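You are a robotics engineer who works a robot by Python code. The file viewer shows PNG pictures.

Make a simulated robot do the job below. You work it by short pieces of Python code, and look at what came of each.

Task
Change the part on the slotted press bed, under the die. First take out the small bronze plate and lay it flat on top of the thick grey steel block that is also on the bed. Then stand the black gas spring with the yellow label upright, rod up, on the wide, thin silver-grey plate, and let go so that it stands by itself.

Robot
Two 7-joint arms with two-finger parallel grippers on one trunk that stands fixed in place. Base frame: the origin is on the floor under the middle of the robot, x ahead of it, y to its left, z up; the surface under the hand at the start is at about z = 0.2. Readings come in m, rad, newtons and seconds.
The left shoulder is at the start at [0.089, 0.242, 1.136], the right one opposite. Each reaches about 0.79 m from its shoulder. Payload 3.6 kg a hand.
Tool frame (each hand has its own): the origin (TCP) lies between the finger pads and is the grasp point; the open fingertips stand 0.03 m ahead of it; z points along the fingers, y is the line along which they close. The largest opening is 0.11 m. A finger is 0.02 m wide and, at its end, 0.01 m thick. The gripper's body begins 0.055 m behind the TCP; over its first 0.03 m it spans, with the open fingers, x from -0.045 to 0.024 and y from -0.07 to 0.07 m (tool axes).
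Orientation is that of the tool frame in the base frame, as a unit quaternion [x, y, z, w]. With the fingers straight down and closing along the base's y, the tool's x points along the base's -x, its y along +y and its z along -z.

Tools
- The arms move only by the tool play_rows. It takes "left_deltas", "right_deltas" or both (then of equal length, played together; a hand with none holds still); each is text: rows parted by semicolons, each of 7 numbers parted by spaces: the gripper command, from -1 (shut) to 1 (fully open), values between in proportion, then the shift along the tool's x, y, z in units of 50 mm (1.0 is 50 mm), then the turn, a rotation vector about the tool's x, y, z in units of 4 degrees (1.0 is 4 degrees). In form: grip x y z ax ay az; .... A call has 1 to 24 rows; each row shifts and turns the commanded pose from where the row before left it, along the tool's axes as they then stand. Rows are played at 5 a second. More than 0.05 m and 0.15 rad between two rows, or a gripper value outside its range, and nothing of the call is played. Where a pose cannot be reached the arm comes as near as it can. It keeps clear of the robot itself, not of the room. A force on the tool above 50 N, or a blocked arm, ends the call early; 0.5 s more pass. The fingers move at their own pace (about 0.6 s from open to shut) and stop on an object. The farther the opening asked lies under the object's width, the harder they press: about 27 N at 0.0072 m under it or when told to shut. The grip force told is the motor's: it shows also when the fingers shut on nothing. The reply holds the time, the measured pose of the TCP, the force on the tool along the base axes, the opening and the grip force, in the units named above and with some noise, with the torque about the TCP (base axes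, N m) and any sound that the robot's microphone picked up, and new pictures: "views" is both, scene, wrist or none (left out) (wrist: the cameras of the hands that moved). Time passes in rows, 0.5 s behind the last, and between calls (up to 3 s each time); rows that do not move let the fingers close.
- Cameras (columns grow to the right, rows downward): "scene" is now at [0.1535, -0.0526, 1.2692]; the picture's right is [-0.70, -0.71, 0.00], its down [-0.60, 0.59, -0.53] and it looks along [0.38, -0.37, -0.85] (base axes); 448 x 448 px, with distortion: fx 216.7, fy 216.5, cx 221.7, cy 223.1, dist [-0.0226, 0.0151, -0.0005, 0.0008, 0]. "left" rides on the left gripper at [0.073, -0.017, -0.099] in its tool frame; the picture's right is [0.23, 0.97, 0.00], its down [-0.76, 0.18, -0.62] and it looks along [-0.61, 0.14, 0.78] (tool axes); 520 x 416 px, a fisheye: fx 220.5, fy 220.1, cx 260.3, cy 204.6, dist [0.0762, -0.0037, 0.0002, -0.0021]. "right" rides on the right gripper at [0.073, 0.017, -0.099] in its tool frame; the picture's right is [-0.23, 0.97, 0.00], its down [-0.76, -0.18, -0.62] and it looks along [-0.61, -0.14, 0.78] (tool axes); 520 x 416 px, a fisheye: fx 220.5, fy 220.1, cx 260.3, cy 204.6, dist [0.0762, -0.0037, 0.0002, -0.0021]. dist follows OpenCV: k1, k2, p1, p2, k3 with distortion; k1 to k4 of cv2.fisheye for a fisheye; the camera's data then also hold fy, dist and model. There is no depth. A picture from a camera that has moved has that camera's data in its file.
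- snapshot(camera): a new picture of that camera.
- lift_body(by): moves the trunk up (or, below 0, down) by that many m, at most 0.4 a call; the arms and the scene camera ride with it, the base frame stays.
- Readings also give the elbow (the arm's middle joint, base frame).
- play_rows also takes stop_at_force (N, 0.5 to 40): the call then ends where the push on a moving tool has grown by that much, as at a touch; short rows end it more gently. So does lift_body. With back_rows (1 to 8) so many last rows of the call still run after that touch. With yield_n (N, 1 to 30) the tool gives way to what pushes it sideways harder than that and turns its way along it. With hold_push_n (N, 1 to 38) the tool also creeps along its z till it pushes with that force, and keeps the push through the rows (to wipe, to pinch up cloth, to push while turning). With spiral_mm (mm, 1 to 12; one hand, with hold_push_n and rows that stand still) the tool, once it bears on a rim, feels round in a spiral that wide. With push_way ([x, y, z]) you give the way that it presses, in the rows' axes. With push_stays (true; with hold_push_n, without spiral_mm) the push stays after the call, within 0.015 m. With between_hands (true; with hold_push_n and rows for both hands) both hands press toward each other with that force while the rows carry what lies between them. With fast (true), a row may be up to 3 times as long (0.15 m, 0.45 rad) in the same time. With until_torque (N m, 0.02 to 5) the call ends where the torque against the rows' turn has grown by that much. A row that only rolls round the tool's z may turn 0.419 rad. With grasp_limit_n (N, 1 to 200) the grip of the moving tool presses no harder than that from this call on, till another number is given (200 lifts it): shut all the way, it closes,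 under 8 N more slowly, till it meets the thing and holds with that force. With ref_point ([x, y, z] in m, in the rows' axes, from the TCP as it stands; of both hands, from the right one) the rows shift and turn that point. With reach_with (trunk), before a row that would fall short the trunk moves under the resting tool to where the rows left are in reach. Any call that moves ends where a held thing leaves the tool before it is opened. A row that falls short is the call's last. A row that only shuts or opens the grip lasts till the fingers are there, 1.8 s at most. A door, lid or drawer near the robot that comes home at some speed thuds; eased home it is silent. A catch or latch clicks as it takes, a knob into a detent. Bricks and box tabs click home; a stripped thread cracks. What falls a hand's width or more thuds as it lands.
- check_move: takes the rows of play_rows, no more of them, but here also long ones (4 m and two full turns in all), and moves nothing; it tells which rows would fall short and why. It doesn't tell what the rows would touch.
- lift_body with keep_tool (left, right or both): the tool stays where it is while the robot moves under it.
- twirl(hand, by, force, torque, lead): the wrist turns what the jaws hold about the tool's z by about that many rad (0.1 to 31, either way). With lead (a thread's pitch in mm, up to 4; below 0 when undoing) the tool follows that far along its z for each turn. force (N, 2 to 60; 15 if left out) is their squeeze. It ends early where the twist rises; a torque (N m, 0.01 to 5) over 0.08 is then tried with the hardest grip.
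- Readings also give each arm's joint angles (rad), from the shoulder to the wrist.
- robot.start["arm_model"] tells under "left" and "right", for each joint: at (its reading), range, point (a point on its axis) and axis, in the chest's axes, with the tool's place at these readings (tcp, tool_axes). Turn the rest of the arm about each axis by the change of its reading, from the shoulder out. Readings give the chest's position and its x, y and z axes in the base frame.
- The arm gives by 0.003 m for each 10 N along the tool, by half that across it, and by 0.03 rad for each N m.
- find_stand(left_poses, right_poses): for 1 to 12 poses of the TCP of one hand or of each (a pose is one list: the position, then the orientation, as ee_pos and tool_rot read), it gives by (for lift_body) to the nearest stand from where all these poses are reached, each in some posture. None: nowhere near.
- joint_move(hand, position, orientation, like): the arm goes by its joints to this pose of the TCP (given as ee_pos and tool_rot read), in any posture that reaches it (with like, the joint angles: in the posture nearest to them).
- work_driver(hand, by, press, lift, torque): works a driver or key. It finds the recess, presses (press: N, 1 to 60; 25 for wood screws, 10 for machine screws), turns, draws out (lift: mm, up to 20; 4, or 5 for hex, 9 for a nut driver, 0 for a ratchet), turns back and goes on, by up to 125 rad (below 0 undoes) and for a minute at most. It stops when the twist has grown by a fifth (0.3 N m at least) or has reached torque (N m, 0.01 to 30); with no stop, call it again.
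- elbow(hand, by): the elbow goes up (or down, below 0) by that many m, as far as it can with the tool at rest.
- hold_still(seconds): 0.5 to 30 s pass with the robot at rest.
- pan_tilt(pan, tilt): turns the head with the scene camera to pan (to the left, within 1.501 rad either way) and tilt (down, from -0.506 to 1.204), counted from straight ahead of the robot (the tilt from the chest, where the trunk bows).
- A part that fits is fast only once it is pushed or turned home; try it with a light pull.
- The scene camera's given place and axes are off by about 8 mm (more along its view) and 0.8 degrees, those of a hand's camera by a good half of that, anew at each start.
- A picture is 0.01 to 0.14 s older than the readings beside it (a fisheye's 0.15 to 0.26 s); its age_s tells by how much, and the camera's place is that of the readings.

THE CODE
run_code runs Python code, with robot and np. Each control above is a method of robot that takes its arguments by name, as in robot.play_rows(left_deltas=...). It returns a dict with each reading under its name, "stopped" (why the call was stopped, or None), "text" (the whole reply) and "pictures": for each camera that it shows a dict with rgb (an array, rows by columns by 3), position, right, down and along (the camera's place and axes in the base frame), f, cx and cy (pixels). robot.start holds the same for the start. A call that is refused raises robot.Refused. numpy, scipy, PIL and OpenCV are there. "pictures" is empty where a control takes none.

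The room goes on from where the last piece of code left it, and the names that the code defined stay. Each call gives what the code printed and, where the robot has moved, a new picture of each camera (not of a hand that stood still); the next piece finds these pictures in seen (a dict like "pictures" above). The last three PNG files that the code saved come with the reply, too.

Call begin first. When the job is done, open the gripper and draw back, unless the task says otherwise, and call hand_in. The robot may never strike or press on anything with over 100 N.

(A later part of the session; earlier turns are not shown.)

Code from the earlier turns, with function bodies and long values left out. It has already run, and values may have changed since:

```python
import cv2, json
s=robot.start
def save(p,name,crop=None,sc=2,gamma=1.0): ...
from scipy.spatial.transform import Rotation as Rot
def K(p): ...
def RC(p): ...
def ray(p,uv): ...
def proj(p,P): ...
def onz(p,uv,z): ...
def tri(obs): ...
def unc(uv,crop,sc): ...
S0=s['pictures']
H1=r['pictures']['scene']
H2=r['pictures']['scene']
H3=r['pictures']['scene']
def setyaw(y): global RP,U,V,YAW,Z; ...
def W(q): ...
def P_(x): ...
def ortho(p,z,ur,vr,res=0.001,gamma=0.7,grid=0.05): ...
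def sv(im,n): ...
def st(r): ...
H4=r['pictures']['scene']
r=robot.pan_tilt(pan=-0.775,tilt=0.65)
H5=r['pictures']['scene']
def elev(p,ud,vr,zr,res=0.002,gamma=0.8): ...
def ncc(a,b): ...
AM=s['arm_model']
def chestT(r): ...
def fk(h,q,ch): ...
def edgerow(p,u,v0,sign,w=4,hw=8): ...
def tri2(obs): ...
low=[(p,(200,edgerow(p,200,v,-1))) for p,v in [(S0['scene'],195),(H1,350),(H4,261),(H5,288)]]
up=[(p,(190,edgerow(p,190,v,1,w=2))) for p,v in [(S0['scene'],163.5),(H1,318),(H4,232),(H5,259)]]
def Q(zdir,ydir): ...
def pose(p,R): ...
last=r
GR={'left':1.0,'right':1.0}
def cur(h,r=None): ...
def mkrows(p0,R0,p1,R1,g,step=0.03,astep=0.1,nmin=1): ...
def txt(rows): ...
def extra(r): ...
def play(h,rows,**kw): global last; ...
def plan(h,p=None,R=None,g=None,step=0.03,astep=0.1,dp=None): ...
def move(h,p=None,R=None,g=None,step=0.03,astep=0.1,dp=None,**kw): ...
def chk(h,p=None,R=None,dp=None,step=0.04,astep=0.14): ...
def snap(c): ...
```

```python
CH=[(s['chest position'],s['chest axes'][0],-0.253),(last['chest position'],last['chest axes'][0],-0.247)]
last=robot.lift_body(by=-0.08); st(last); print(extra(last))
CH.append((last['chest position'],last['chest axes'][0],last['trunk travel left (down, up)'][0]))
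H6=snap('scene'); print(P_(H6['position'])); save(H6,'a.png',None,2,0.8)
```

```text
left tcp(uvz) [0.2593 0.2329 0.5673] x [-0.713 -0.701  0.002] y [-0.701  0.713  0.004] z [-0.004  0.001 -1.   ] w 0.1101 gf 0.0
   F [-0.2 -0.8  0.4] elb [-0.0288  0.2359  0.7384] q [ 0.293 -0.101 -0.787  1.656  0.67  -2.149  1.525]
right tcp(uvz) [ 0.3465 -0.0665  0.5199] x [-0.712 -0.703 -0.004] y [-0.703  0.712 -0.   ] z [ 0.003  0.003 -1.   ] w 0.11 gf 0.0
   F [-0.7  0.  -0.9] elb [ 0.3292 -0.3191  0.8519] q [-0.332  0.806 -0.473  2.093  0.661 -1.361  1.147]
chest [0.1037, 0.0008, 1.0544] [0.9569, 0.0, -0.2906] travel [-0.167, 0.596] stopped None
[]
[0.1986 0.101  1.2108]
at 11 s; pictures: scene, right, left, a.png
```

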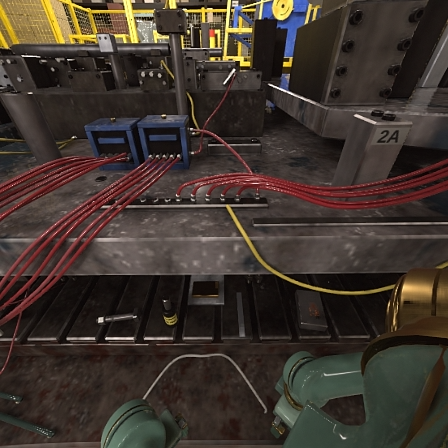

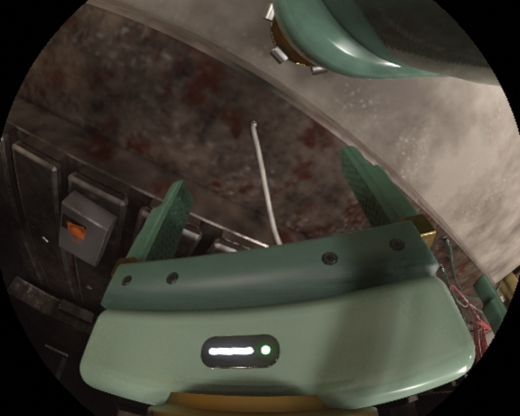

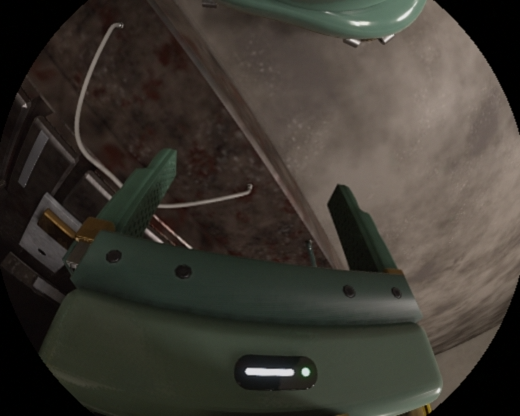

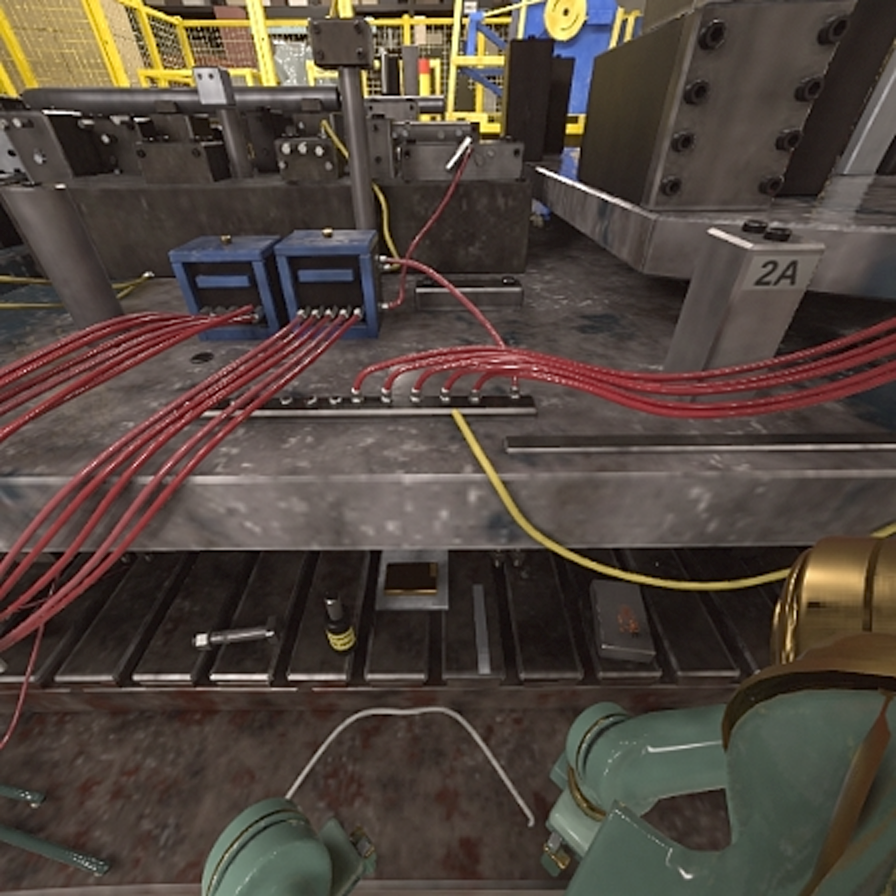

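```python
last=robot.lift_body(by=-0.06); st(last); print(extra(last))
CH.append((last['chest position'],last['chest axes'][0],last['trunk travel left (down, up)'][0]))
H7=snap('scene'); print(P_(H7['position'])); save(H7,'a.png',None,2,0.8)
def add(lst,p,X,sign,w):
    uv=proj(p,W((X[0],0.14,X[1]))); lst.append((p,(int(uv[0]),edgerow(p,int(uv[0]),uv[1],sign,w=w))))
add(low,H6,(0.44,0.9175),-1,5); add(up,H6,(0.447,0.997),1,3)
xl=tri2(low); xu=tri2(up); print(xl,xu)
add(low,H7,xl[0],-1,5); add(up,H7,xu[0],1,3)
print(tri2(low),tri2(up))
print(P_(fk('right',last['right_joint angles'],chestT(last))[2]))
```

```text
left tcp(uvz) [0.2585 0.2329 0.5052] x [-0.713 -0.701  0.002] y [-0.701  0.713  0.004] z [-0.004  0.001 -1.   ] w 0.1101 gf 0.2
   F [ 1.4  0.3 -0.1] elb [-0.0302  0.2372  0.6767] q [ 0.29  -0.098 -0.803  1.735  0.623 -2.173  1.536]
right tcp(uvz) [ 0.3452 -0.0669  0.4581] x [-0.712 -0.703 -0.002] y [-0.703  0.712  0.002] z [ 0.     0.003 -1.   ] w 0.11 gf 0.0
   F [ 1.2 -0.2 -0.5] elb [ 0.3029 -0.3132  0.7922] q [-0.422  0.695 -0.318  2.131  0.6   -1.351  1.018]
chest [0.1337, 0.0006, 0.9908] [0.9284, 0.0, -0.3716] travel [-0.107, 0.656] stopped None
[]
[0.2256 0.1274 1.1446]
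(array([0.4416, 0.9153]), array([-0.0001, -0.0005,  0.0005,  0.0005, -0.0003])) (array([0.4491, 0.9948]), array([ 0.    , -0.0003,  0.0005,  0.0001, -0.0003]))
(array([0.4441, 0.9119]), array([ 0.0001, -0.0007,  0.0005,  0.0005, -0.0001, -0.0003])) (array([0.4526, 0.9913]), array([ 0.0004, -0.0006,  0.0005, -0.    ,  0.0002, -0.0004]))
[[ 0.2295 -0.0173  0.9837]
 [ 0.2771 -0.0658  0.9837]
 [ 0.2821 -0.1447  0.9338]
 [ 0.2997 -0.3136  0.7932]
 [ 0.3172 -0.2432  0.7293]
 [ 0.3449 -0.0671  0.6485]
 [ 0.3449 -0.067   0.5934]]
at 12 s; pictures: scene, right, left, a.png
```

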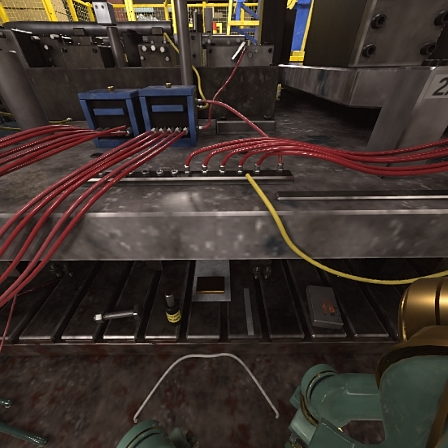

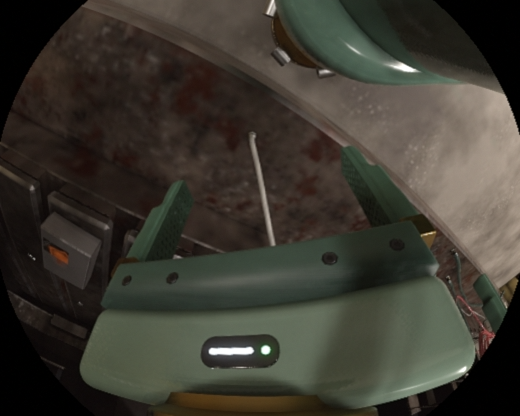

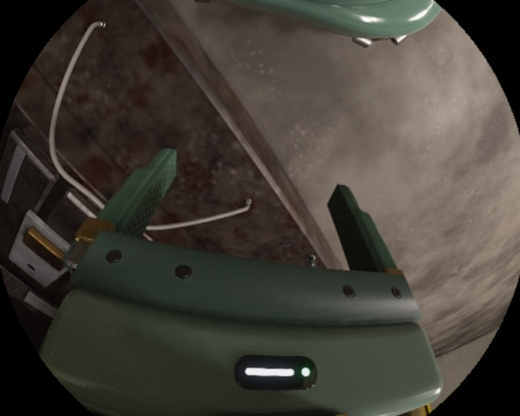

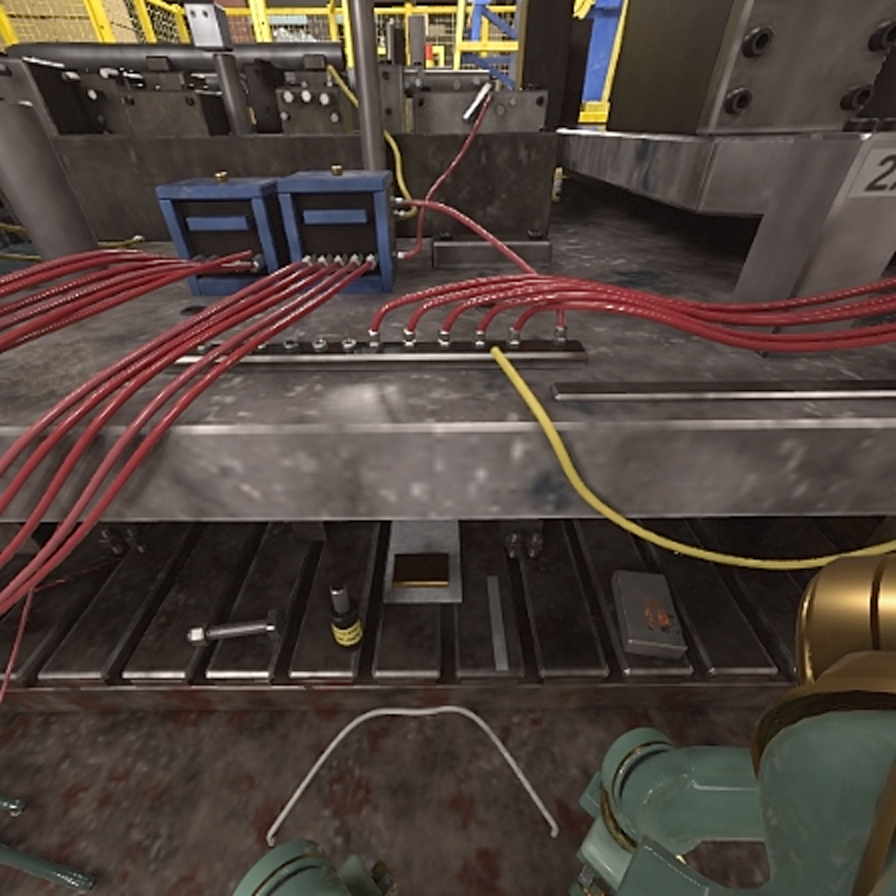

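```python
CH.append((last['chest position'],last['chest axes'][0],last['trunk travel left (down, up)'][0]))
A=np.array([[c[2],c[0][0],c[0][2],np.arcsin(-c[1][2])] for c in CH]); print(A)
fits=[np.polyfit(A[:,0],A[:,i],2) for i in (1,2,3)]
def chest_at(tr):
    x,z,a=[np.polyval(f,tr) for f in fits]; return np.array([x,0,z]),Rot.from_rotvec([0,a,0]).as_matrix()
print(chest_at(0))
sh=fk('right',last['right_joint angles'],chestT(last))[2][1]
for uv in [(850,557),(812,590),(798,630),(890,553)]:
    o,d=ray(H7,unc(uv,(0,0),2)); w=sh-o; print(np.linalg.norm(w-d*(w@d)))
print('shoulder at bottom',P_(fk('right',last['right_joint angles'],chest_at(0))[2][1]))
sv(ortho(H7,0.35,(0.5,1.1),(-0.45,0.55),res=0.0008),'a.png')
sv(ortho(H6,0.35,(0.5,1.1),(-0.45,0.55),res=0.0008),'b.png')
```

```text
[[-0.253   0.0693  1.1405  0.1945]
 [-0.247   0.0709  1.1362  0.1994]
 [-0.167   0.1037  1.0544  0.2949]
 [-0.107   0.1337  0.9908  0.3807]
 [-0.107   0.1337  0.9908  0.3807]]
(array([0.1994, 0.    , 0.8704]), array([[ 0.844 ,  0.    ,  0.5363],
       [ 0.    ,  1.    ,  0.    ],
       [-0.5363,  0.    ,  0.844 ]]))
0.0690367565747204
0.06752441939682623
0.06411022778585357
0.06523487712816356
shoulder at bottom [ 0.3232 -0.0214  0.8601]
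at 12 s; pictures: a.png, b.png
```

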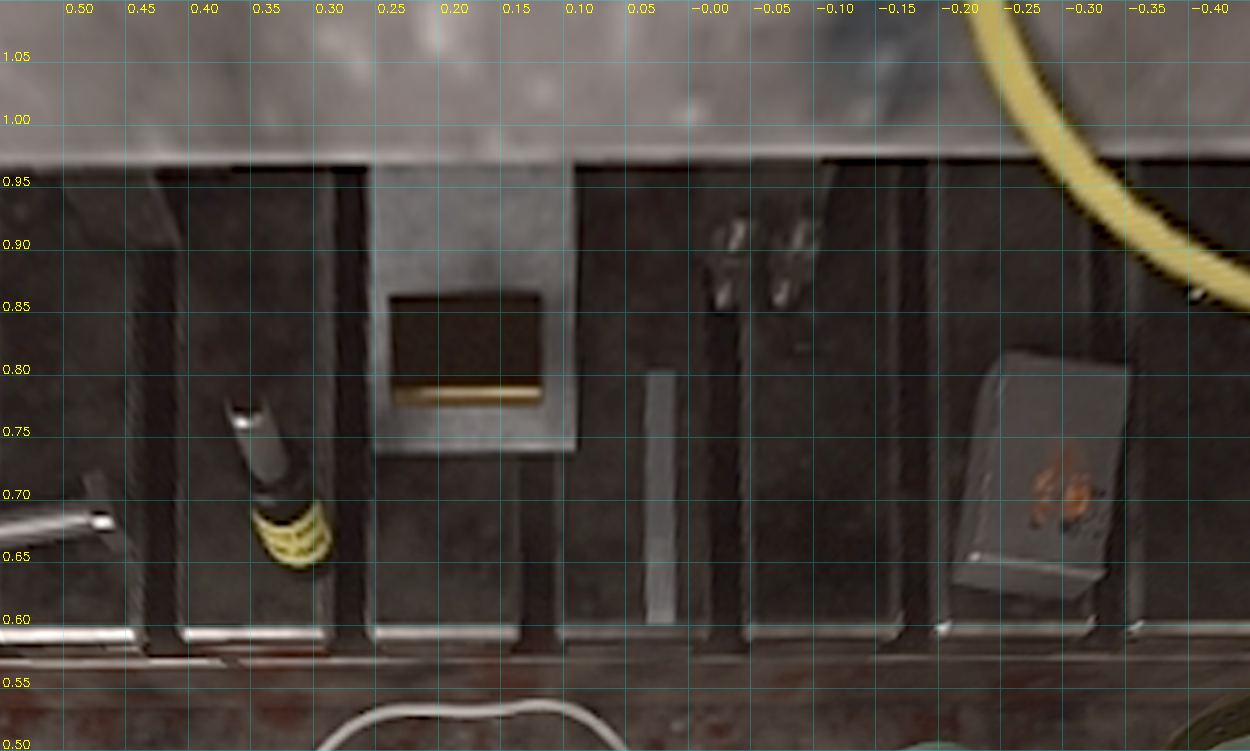

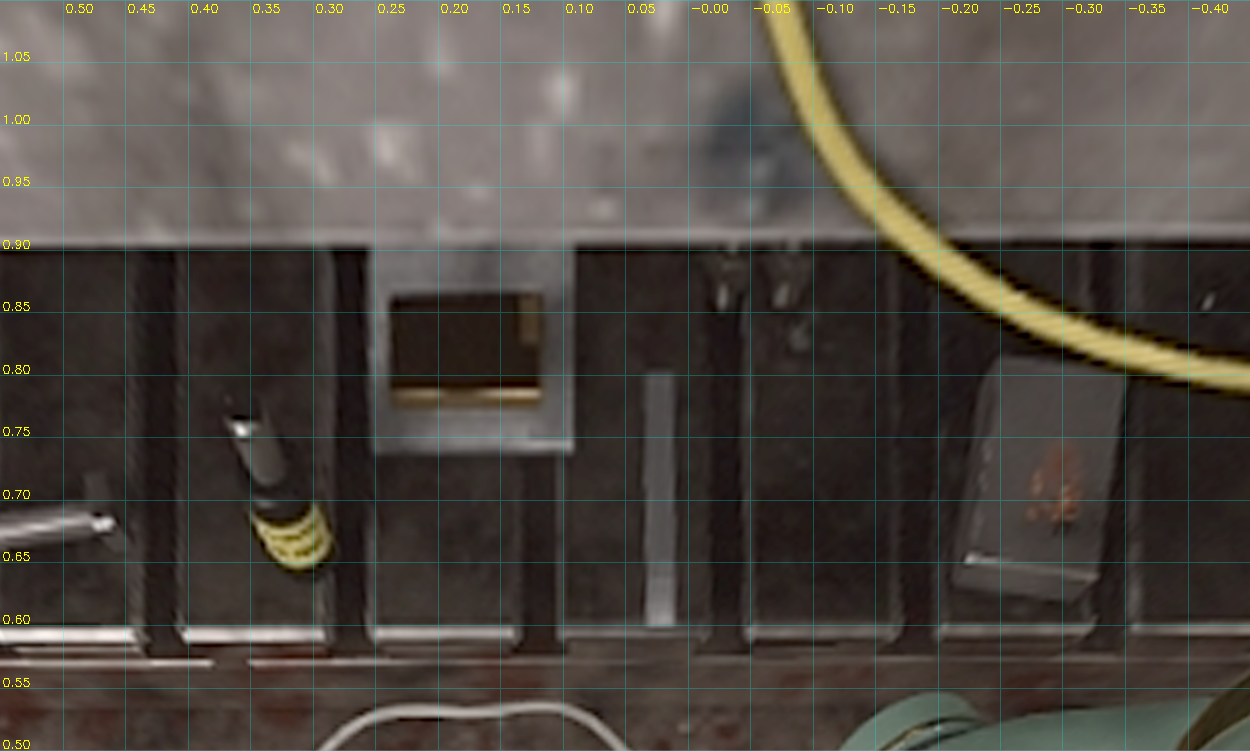

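```python
RL=Q((0.8,-0.1,-0.62),(0.12,1,0))
chk('left',(0.36,0.31,0.58),RL)
```

```text
check 10 every row is in reach
at 12 s; pictures: scene
```

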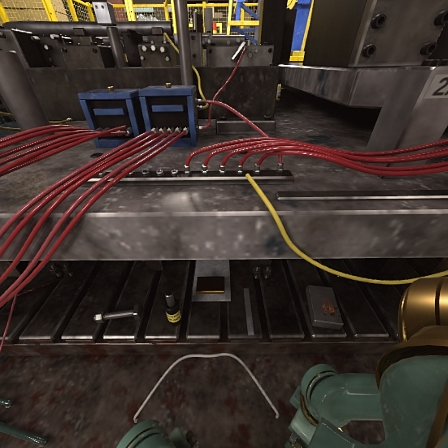

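```python
move('left',(0.36,0.31,0.58),RL,step=0.02,astep=0.08); st(last)
L1=snap('left'); save(L1['rgb'][::-1,::-1],'a.png',None,2,0.7)
```

```text
>> ["left joints allow a turn about the tool's z of: [5.411, -2.269]"]
left tcp(uvz) [0.3596 0.3112 0.5802] x [-0.604  0.077 -0.793] y [ 0.127  0.992 -0.   ] z [ 0.787 -0.101 -0.609] w 0.1101 gf 0.1
   F [-0.5  0.2  0.6] elb [-0.0592  0.4381  0.7159] q [ 0.735  0.449 -1.196  1.881  0.363 -0.846  0.674]
right tcp(uvz) [ 0.3454 -0.0664  0.4571] x [-0.713 -0.701 -0.   ] y [-0.701  0.713  0.002] z [-0.001  0.001 -1.   ] w 0.11 gf 0.1
   F [ 0.8 -0.2  0. ] elb [ 0.2971 -0.3134  0.7947] q [-0.415  0.691 -0.323  2.119  0.599 -1.347  1.014]
chest [0.1334, -0.0008, 0.9939] [0.9295, 0.0, -0.3688] travel [-0.107, 0.656] stopped None
at 16 s; pictures: scene, left, a.png
```

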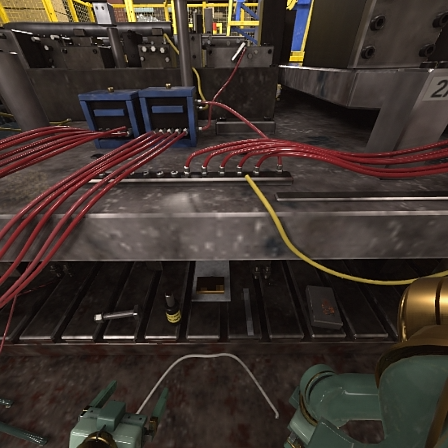

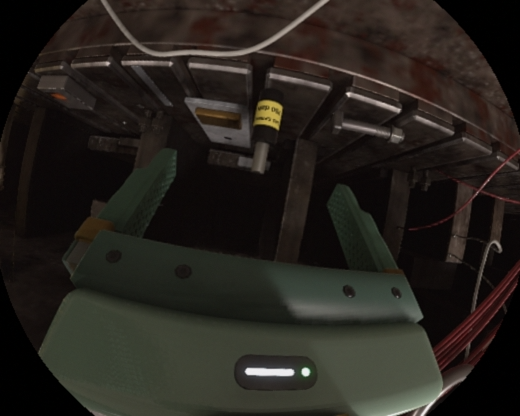

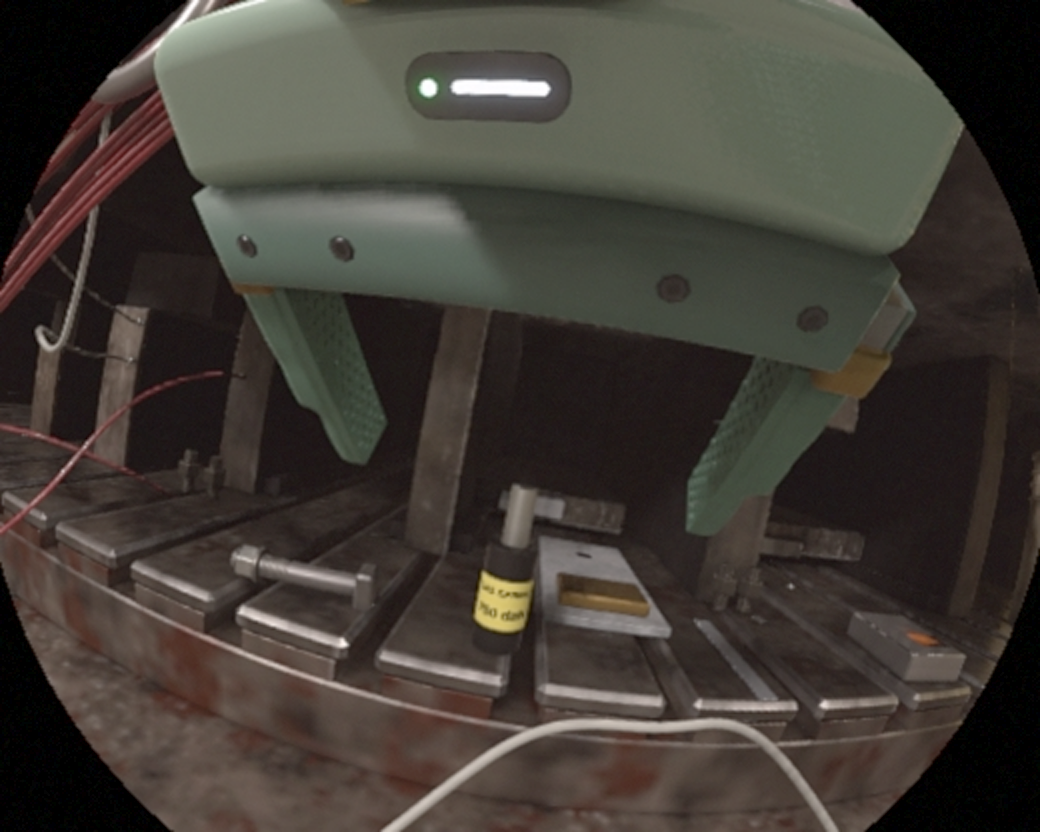

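```python
last=robot.lift_body(by=-0.06,keep_tool='both'); st(last); print(extra(last))
CH.append((last['chest position'],last['chest axes'][0],last['trunk travel left (down, up)'][0]))
H8=snap('scene'); print(P_(H8['position'])); save(H8,'a.png',None,2,0.8)
print(P_(fk('right',last['right_joint angles'],chestT(last))[2]))
```

```text
left tcp(uvz) [0.3592 0.3109 0.5803] x [-0.598  0.075 -0.798] y [ 0.127  0.992 -0.002] z [ 0.792 -0.102 -0.603] w 0.1101 gf 0.0
   F [-0.2  0.2  0.5] elb [-0.0501  0.453   0.6536] q [ 0.782  0.468 -1.147  2.133  0.433 -1.105  0.742]
right tcp(uvz) [ 0.3455 -0.0664  0.4574] x [-0.713 -0.701 -0.   ] y [-0.701  0.713  0.002] z [-0.001  0.001 -1.   ] w 0.11 gf 0.1
   F [ 0.8 -0.2 -0.3] elb [ 0.3185 -0.3241  0.7778] q [-0.545  0.759 -0.218  2.365  0.592 -1.421  1.103]
chest [0.1617, 0.0002, 0.9348] [0.8933, 0.0, -0.4495] travel [-0.047, 0.716] stopped None
[]
[0.2513 0.1526 1.0832]
[[ 0.2493  0.0016  0.9262]
 [ 0.2969 -0.047   0.9262]
 [ 0.3009 -0.1332  0.8901]
 [ 0.3151 -0.3233  0.7795]
 [ 0.3278 -0.2485  0.7196]
 [ 0.3453 -0.0667  0.6491]
 [ 0.3453 -0.0666  0.5941]]
at 17 s; pictures: scene, a.png
```

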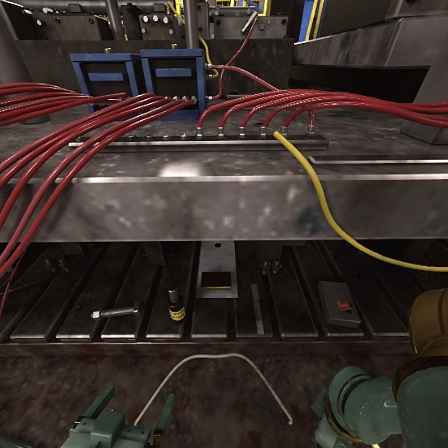

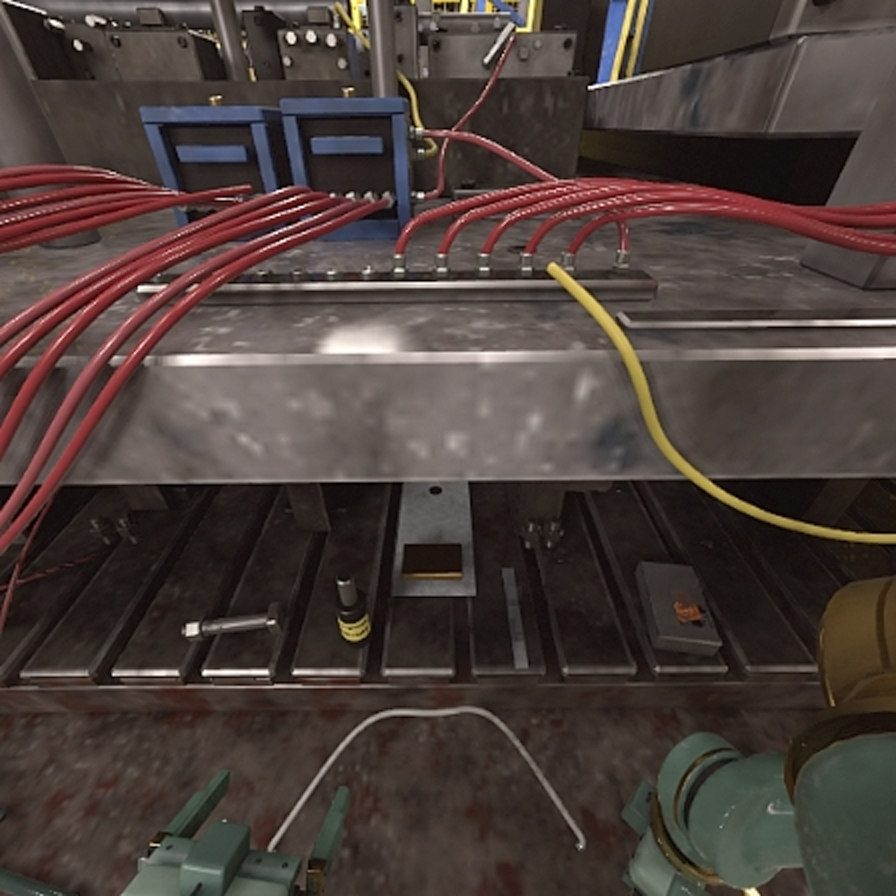

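```python
last=robot.lift_body(by=-0.045,keep_tool='both'); st(last); print(extra(last))
CH.append((last['chest position'],last['chest axes'][0],last['trunk travel left (down, up)'][0]))
H9=snap('scene'); print(P_(H9['position'])); save(H9,'a.png',None,2,0.8)
print(P_(fk('right',last['right_joint angles'],chestT(last))[2]))
h='right'
for name,p,R in [('plate vert',(0.8,0.175,0.39),Q((0,0,-1),(1,0,0))),('plate vert2',(0.8,0.175,0.39),Q((0,0,-1),(-1,0,0))),
                 ('plate tilt',(0.8,0.165,0.39),Q((0,0.4,-0.92),(1,0,0))),('plate tilt2',(0.8,0.165,0.39),Q((0,0.4,-0.92),(-1,0,0))),
                 ('plate fwd',(0.8,0.18,0.39),Q((0.7,0,-0.7),(0,1,0))),('plate fwd2',(0.8,0.18,0.39),Q((0.7,0,-0.7),(0,-1,0)))]:
    try:
        x=robot.find_stand(**{h+'_poses':[pose(p,R)]}); print(h,name,x['text'])
        chk('right',p,R)
    except Exception as e: print(h,name,e)
```

```text
left tcp(uvz) [0.3596 0.3111 0.5806] x [-0.598  0.075 -0.798] y [ 0.127  0.992 -0.002] z [ 0.792 -0.102 -0.603] w 0.1101 gf 0.0
   F [ 0.9  0.4 -0.1] elb [-0.0371  0.4581  0.6155] q [ 0.817  0.45  -1.112  2.262  0.494 -1.278  0.78 ]
right tcp(uvz) [ 0.3453 -0.0666  0.4569] x [-0.713 -0.701 -0.   ] y [-0.701  0.713  0.002] z [-0.001  0.001 -1.   ] w 0.11 gf 0.0
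   F [ 0.5 -0.4 -0.6] elb [ 0.3228 -0.3274  0.778 ] q [-0.641  0.787 -0.143  2.494  0.571 -1.438  1.141]
chest [0.1799, 0.0001, 0.9007] [0.8673, 0.0001, -0.4978] travel [-0.013, 0.75] stopped None
['right hand out of reach, approached as far as the arm can: row 1']
[0.2671 0.1681 1.0456]
[[ 0.262   0.0139  0.8911]
 [ 0.3096 -0.0347  0.8911]
 [ 0.3127 -0.1244  0.8648]
 [ 0.3241 -0.3257  0.7759]
 [ 0.3337 -0.2498  0.7168]
 [ 0.3457 -0.0666  0.6487]
 [ 0.3456 -0.0665  0.5937]]
right plate vert by: None
check 17 right hand would fall short: row 17 (row 17: the arm is stretched; short by 0.014 m and 0.07 rad; no clear posture reaches the last pose from here; it does with the tool turned by [0.0, -0.524, 0.0] rad about the base axes; with reach_with the robot looks for a place from which the rows are in reach)
right plate vert2 by: None
check 13 right hand would fall short: row 13 (row 13: the arm is stretched; short by 0.014 m and 0.017 rad; no clear posture reaches the last pose from here; it does with the tool turned by [-0.367, -0.367, 0.0] rad about the base axes; with reach_with the robot looks for a place from which the rows are in reach)
right plate tilt by: None
check 17 every row is in reach
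right plate tilt2 by: None
check 13 every row is in reach
right plate fwd by: 0.0
check 14 every row is in reach
right plate fwd2 by: 0.0
check 18 every row is in reach
at 19 s; pictures: scene, a.png
```

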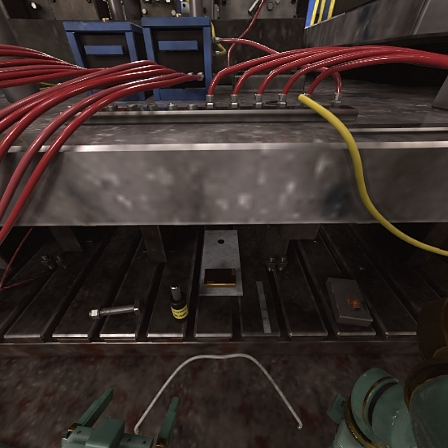

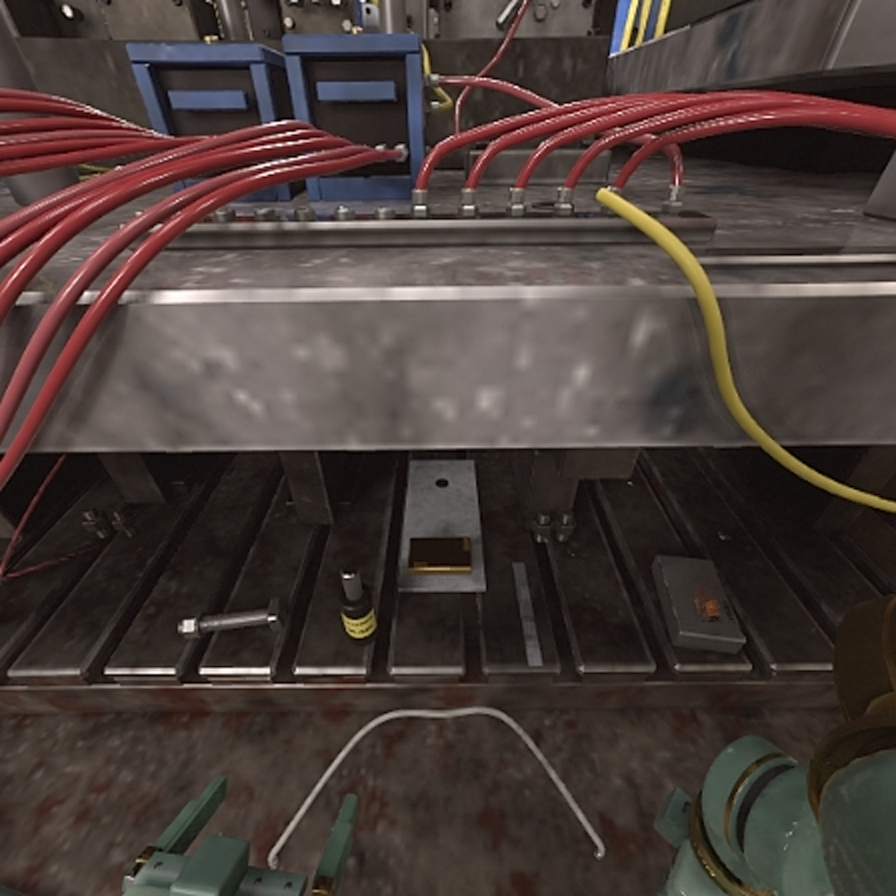

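```python
A=np.array([[c[2],c[0][0],c[0][2],np.arcsin(-c[1][2])] for c in CH])
fits=[np.polyfit(A[:,0],A[:,i],2) for i in (1,2,3)]
def ik(h,q,p,R,ch,it=60):
    q=np.array(q,float); rg=np.array(AM[h]['range'])
    for _ in range(it):
        t,Rt,pts,ax=fk(h,q,ch)
        e=np.r_[p-t,0.3*Rot.from_matrix(R@Rt.T).as_rotvec()]
        if np.linalg.norm(e)<2e-5: break
        J=np.vstack([np.cross(ax,t-pts).T,0.3*ax.T])
        dq=J.T@np.linalg.solve(J@J.T+1e-4*np.eye(6),e)
        q=np.clip(q+dq*min(1,0.2/np.abs(dq).max()),rg[:,0],rg[:,1])
    return q,np.linalg.norm(e),P_(pts)
def sim(h,way,ch=None,q=None):
    ch=ch or chestT(last); q=last[h+'_joint angles'] if q is None else q; p0,R0=cur(h)
    for name,p,R in way:
        p1=W(p); rv=Rot.from_matrix(R0.T@R).as_rotvec(); me=0; zmax=0
        for f in np.linspace(0,1,16)[1:]:
            q,e,pts=ik(h,q,p0+(p1-p0)*f,R0@Rot.from_rotvec(rv*f).as_matrix(),ch); me=max(me,e); zmax=max(zmax,pts[3][2])
        print('%-10s'%name,'q',q.round(2),'err %.4f'%me,'elb',pts[3].round(3),'zmax %.3f'%zmax,'wr',pts[5].round(3))
        p0,R0=p1,R
def Rz(a): return Rot.from_rotvec([0,0,np.radians(a)]).as_matrix()
for sg in (1,-1):
    Rg=Q((0,0.36,-0.93),(sg,0,0))
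    print('sign',sg)
    sim('right',[('out',(0.5,0.0,0.52),Rz(-60)@Rg),('above',(0.78,0.165,0.47),Rg),('grasp',(0.8,0.167,0.395),Rg),('lift',(0.77,0.14,0.47),Rg),('mid',(0.70,-0.05,0.48),Rz(-50)@Rg),('place',(0.69,-0.26,0.43),Rz(-97)@Rg)],ch=chest_at(0))
```

```text
sign 1
out        q [-0.05  1.67 -0.57  2.51  0.41 -1.24 -0.95] err 0.0547 elb [ 0.553 -0.233  0.877] zmax 0.877 wr [ 0.457 -0.04   0.684]
above      q [ 1.05  0.78 -0.45  1.15  1.58 -1.46 -3.  ] err 0.1738 elb [ 0.559 -0.086  0.691] zmax 0.876 wr [0.78  0.097 0.647]
grasp      q [ 1.21  0.62 -0.57  0.65  1.57 -1.23 -3.  ] err 0.2886 elb [ 0.563 -0.023  0.688] zmax 0.690 wr [0.799 0.098 0.573]
lift       q [ 0.93  0.81 -0.33  1.25  1.57 -1.5  -3.  ] err 0.2764 elb [ 0.547 -0.109  0.684] zmax 0.687 wr [0.77  0.072 0.647]
mid        q [ 0.26  1.7  -0.66  1.86  0.98 -0.39 -2.16] err 0.1508 elb [ 0.553 -0.233  0.893] zmax 0.893 wr [ 0.648 -0.094  0.657]
place      q [ 0.82  1.68 -1.61  1.57  0.06 -0.2  -0.67] err 0.0000 elb [ 0.532 -0.255  0.882] zmax 0.900 wr [ 0.622 -0.252  0.607]
sign -1
out        q [-0.49  0.85  0.23  2.51  0.74 -1.47  1.34] err 0.0457 elb [ 0.368 -0.311  0.75 ] zmax 0.776 wr [ 0.452 -0.043  0.68 ]
above      q [ 1.06  0.79 -0.46  1.15  1.59 -1.45 -0.44] err 0.0102 elb [ 0.56  -0.087  0.693] zmax 0.763 wr [0.78  0.096 0.647]
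grasp      q [ 1.2   0.59 -0.47  0.63  1.5  -1.27 -0.83] err 0.0000 elb [ 0.56  -0.018  0.685] zmax 0.692 wr [0.8   0.098 0.572]
lift       q [ 0.97  0.86 -0.43  1.25  1.62 -1.43 -0.43] err 0.0000 elb [ 0.554 -0.115  0.696] zmax 0.696 wr [0.77  0.071 0.647]
mid        q [-0.4   1.25  0.36  1.86  1.25 -0.83  0.58] err 0.0000 elb [ 0.485 -0.282  0.806] zmax 0.818 wr [ 0.647 -0.094  0.657]
place      q [-0.5   0.89  0.57  1.57  1.15 -0.83  0.88] err 0.0000 elb [ 0.387 -0.313  0.765] zmax 0.801 wr [ 0.622 -0.252  0.607]
at 19 s; pictures: none, as the robot has not moved
```

```python
Rg=Q((0,0.36,-0.93),(-1,0,0))
def safe_move(h,p,R=None,n=3,zlim=0.83,**kw):
    p0,R0=cur(h); p1=W(p); R=R0 if R is None else R; rv=Rot.from_matrix(R0.T@R).as_rotvec()
    for i in range(1,n+1):
        f=i/n
        move(h,P_(p0+(p1-p0)*f),R0@Rot.from_rotvec(rv*f).as_matrix(),**kw)
        e=P_(last[h+'_elbow']); print(' tcp',P_(last[h+'_ee_pos']),'elb',e,'F',P_(last[h+'_contact_force']).round(1))
        if last['stopped'] or (e[2]>zlim and e[0]>0.33): print('halt'); return False
    return True
Rb=Rz(-97)@Rg
chk('right',(0.50,-0.17,0.47),Rb)
ok=safe_move('right',(0.50,-0.17,0.47),Rb,n=3,step=0.02,astep=0.08)
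st(last)
R1=snap('right'); save(R1['rgb'][::-1,::-1],'a.png',None,2,0.7)
```

```text
check 7 every row is in reach
  >> ["right joints allow a turn about the tool's z of: [2.094, -5.236]"]
 tcp [ 0.3972 -0.101   0.4627] elb [ 0.3027 -0.3381  0.8127] F [-0.2 -0.6  1.1]
  >> ["right joints allow a turn about the tool's z of: [2.094, -5.061]"]
 tcp [ 0.4474 -0.1365  0.4648] elb [ 0.279  -0.34    0.8189] F [ 0.   0.1 -0.3]
  >> ["right joints allow a turn about the tool's z of: [2.094, -5.236]"]
 tcp [ 0.5005 -0.1695  0.4723] elb [ 0.258  -0.3321  0.808 ] F [-0.5  0.1  0.4]
left tcp(uvz) [0.3596 0.311  0.58  ] x [-0.599  0.077 -0.797] y [ 0.129  0.992 -0.002] z [ 0.79  -0.104 -0.604] w 0.1101 gf 0.1
   F [-0.2 -0.1  1.4] elb [-0.0351  0.4593  0.6177] q [ 0.817  0.45  -1.112  2.262  0.494 -1.278  0.78 ]
right tcp(uvz) [ 0.5005 -0.1695  0.4723] x [-0.926  0.114 -0.359] y [ 0.123  0.992 -0.002] z [ 0.356 -0.046 -0.933] w 0.11 gf 0.1
   F [-0.5  0.1  0.4] elb [ 0.258  -0.3321  0.808 ] q [-0.817  0.567  0.473  2.302  0.576 -1.058  1.48 ]
chest [0.1797, -0.0009, 0.9007] [0.8671, 0.0, -0.4981] travel [-0.013, 0.75] stopped None
at 23 s; pictures: scene, right, a.png
```

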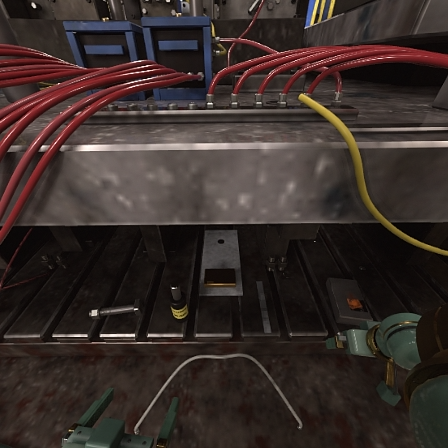

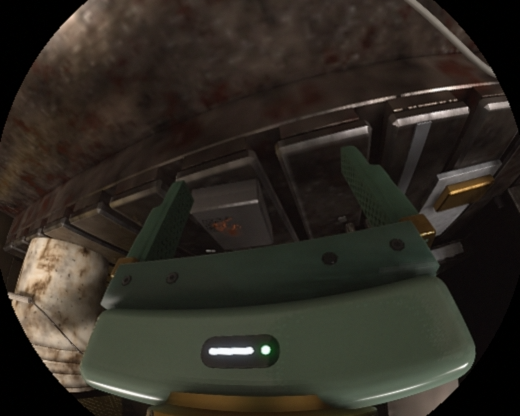

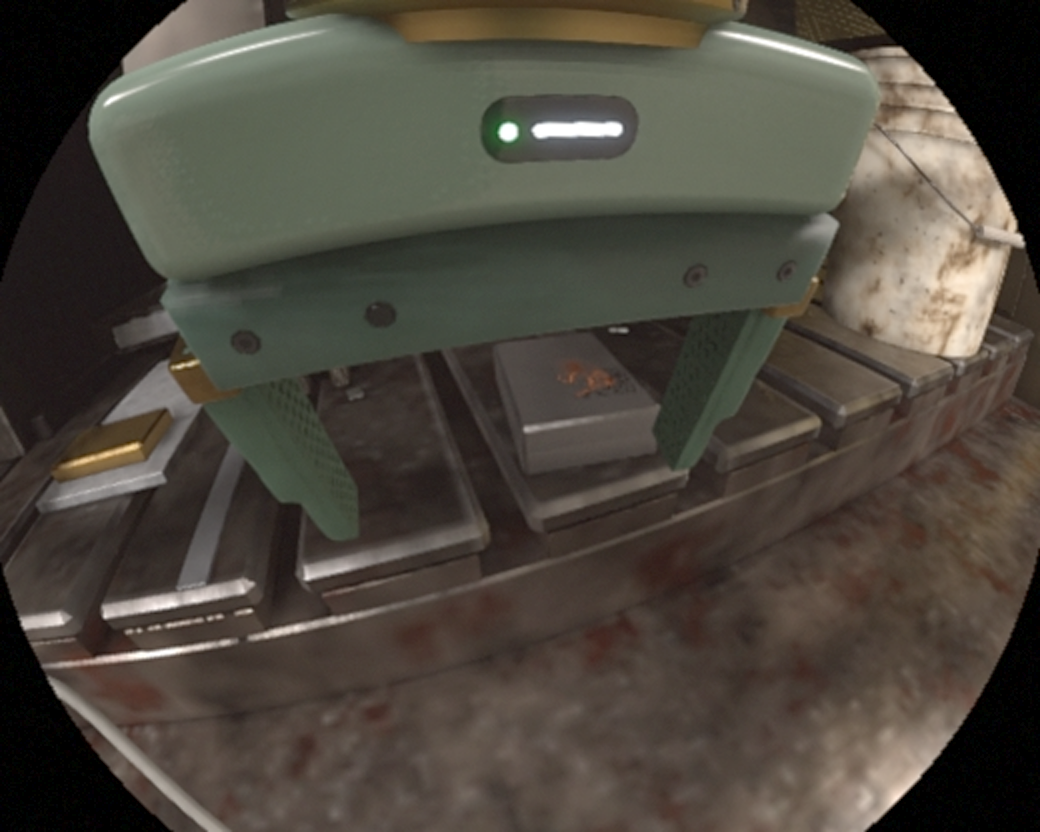

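```python
ok=safe_move('right',(0.68,-0.25,0.48),Rb,n=3,step=0.02,astep=0.08)
robot.hold_still(seconds=0.5)
R2=snap('right'); save(R2['rgb'][::-1,::-1],'a.png',None,2,0.7)
sv(ortho(R2,0.39,(0.55,0.85),(-0.40,-0.1),res=0.0004,grid=0.02),'b.png')
sv(ortho(R1,0.39,(0.55,0.85),(-0.40,-0.1),res=0.0004,grid=0.02),'c.png')
```

```text
>> ["right joints allow a turn about the tool's z of: [2.443, -4.887]"]
 tcp [ 0.5619 -0.1967  0.4758] elb [ 0.3101 -0.3412  0.8186] F [-0.4  0.3 -0.9]
  >> ["right joints allow a turn about the tool's z of: [5.934, -4.538]"]
 tcp [ 0.6188 -0.2221  0.4749] elb [ 0.3553 -0.3386  0.8244] F [-0.1  1.1  0.3]
  >> ["right joints allow a turn about the tool's z of: [5.76, -4.189]"]
 tcp [ 0.6804 -0.2501  0.4804] elb [ 0.4011 -0.3292  0.8356] F [ 1.3 -0.2 -0.2]
halt
at 27 s; pictures: scene, right, a.png, b.png, c.png
```

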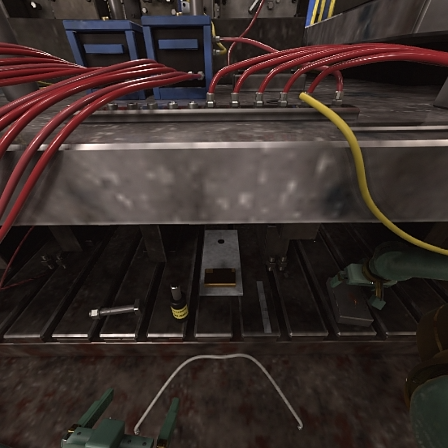

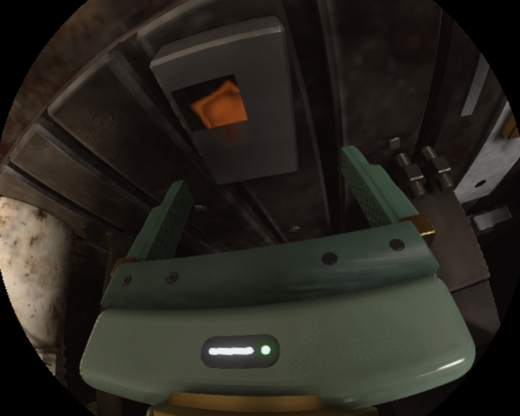

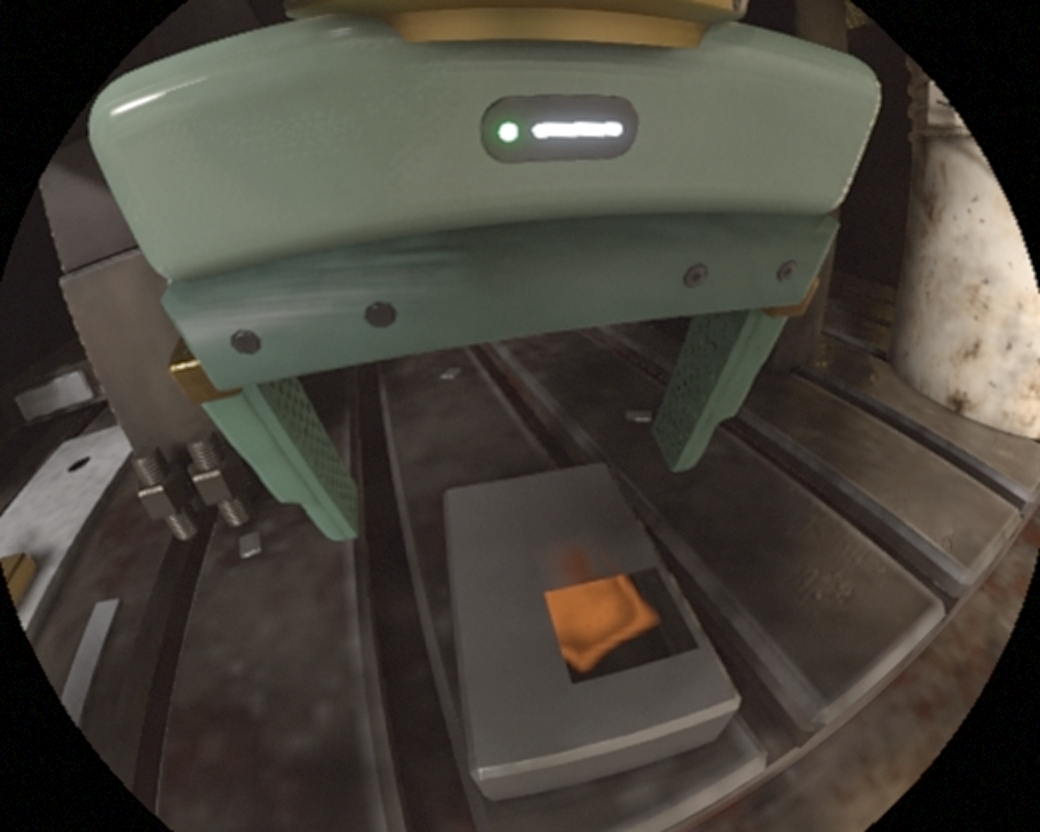

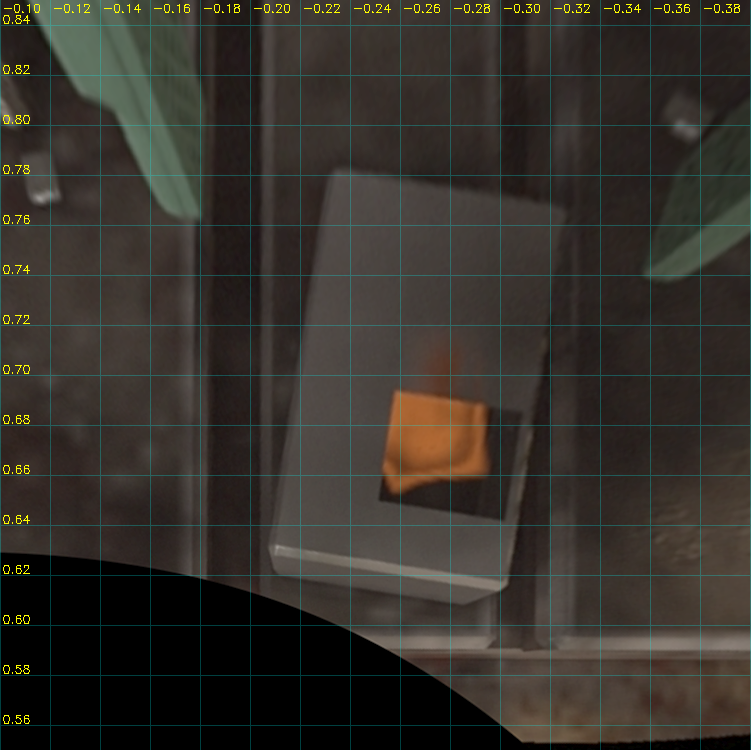

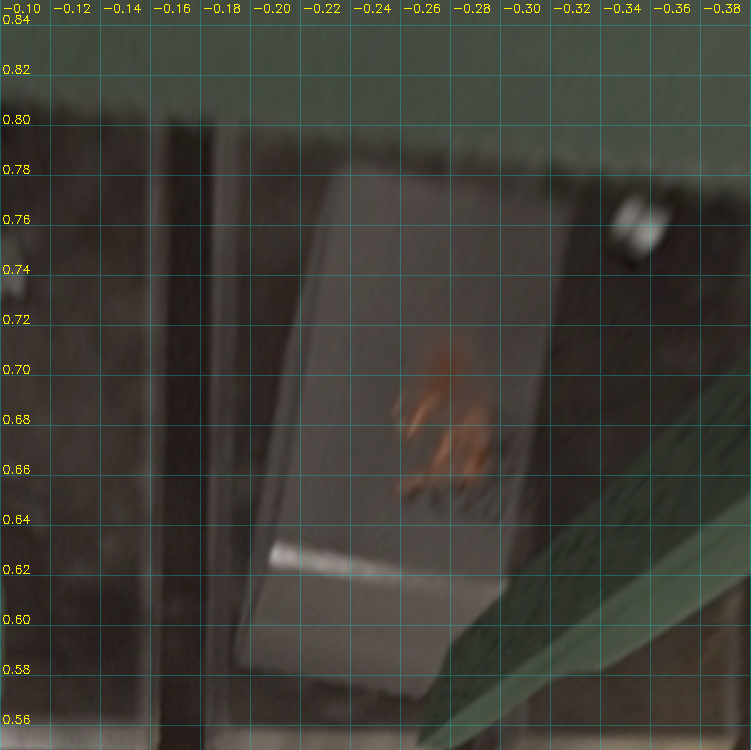

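```python
BLK=np.array([0.6995,-0.268,0.39]); BYAW=-9.1
last=robot.elbow(hand='right',by=-0.09); st(last); print(extra(last))
Rm=Rz(-50)@Rg
chk('right',(0.70,-0.05,0.48),Rm)
ok=safe_move('right',(0.70,-0.05,0.48),Rm,n=3,step=0.02,astep=0.08)
st(last)
robot.hold_still(seconds=0.5)
R3=snap('right'); save(R3['rgb'][::-1,::-1],'a.png',None,2,0.7)
L2=snap('left'); save(L2['rgb'][::-1,::-1],'b.png',None,2,0.7)
```

```text
left tcp(uvz) [0.3601 0.3111 0.5798] x [-0.598  0.077 -0.798] y [ 0.128  0.992 -0.001] z [ 0.791 -0.103 -0.603] w 0.1101 gf 0.0
   F [-0.4 -0.1  0.2] elb [-0.0427  0.4587  0.6189] q [ 0.815  0.454 -1.117  2.255  0.489 -1.265  0.78 ]
right tcp(uvz) [ 0.6815 -0.2515  0.4806] x [-0.924  0.119 -0.364] y [ 0.129  0.992 -0.003] z [ 0.361 -0.049 -0.931] w 0.11 gf 0.0
   F [ 0.3 -0.4 -0.9] elb [ 0.3485 -0.3138  0.7533] q [-0.456  0.744  0.742  1.724  1.162 -1.127  0.885]
chest [0.1782, -0.0003, 0.9033] [0.8691, 0.0001, -0.4946] travel [-0.013, 0.75] stopped None
[]
check 6 every row is in reach
  >> ["right joints allow a turn about the tool's z of: [6.283, -4.189]"]
 tcp [ 0.6867 -0.1832  0.4814] elb [ 0.3717 -0.3132  0.7544] F [0.4 1.2 0.3]
  >> ["right joints allow a turn about the tool's z of: [5.236, -4.014]"]
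 tcp [ 0.6933 -0.117   0.4767] elb [ 0.4049 -0.3009  0.7565] F [ 0.7 -0.3 -0.2]
  >> ["right joints allow a turn about the tool's z of: [5.236, -3.665]"]
 tcp [ 0.6996 -0.0496  0.4841] elb [ 0.4494 -0.2824  0.7618] F [ 0.4 -0.6 -1.1]
left tcp(uvz) [0.3602 0.3111 0.58  ] x [-0.598  0.076 -0.798] y [0.126 0.992 0.   ] z [ 0.791 -0.1   -0.603] w 0.1101 gf 0.0
   F [-0.3 -0.7  0.8] elb [-0.0387  0.4598  0.617 ] q [ 0.817  0.452 -1.115  2.262  0.492 -1.274  0.782]
right tcp(uvz) [ 0.6996 -0.0496  0.4841] x [-0.712 -0.602 -0.362] y [-0.645  0.764 -0.002] z [ 0.278  0.232 -0.932] w 0.11 gf 0.1
   F [ 0.4 -0.6 -1.1] elb [ 0.4494 -0.2824  0.7618] q [-0.169  1.054  0.304  1.831  1.262 -1.058  0.476]
chest [0.1791, -0.0, 0.9018] [0.8678, 0.0, -0.4969] travel [-0.013, 0.75] stopped None
at 32 s; pictures: scene, right, a.png, b.png
```

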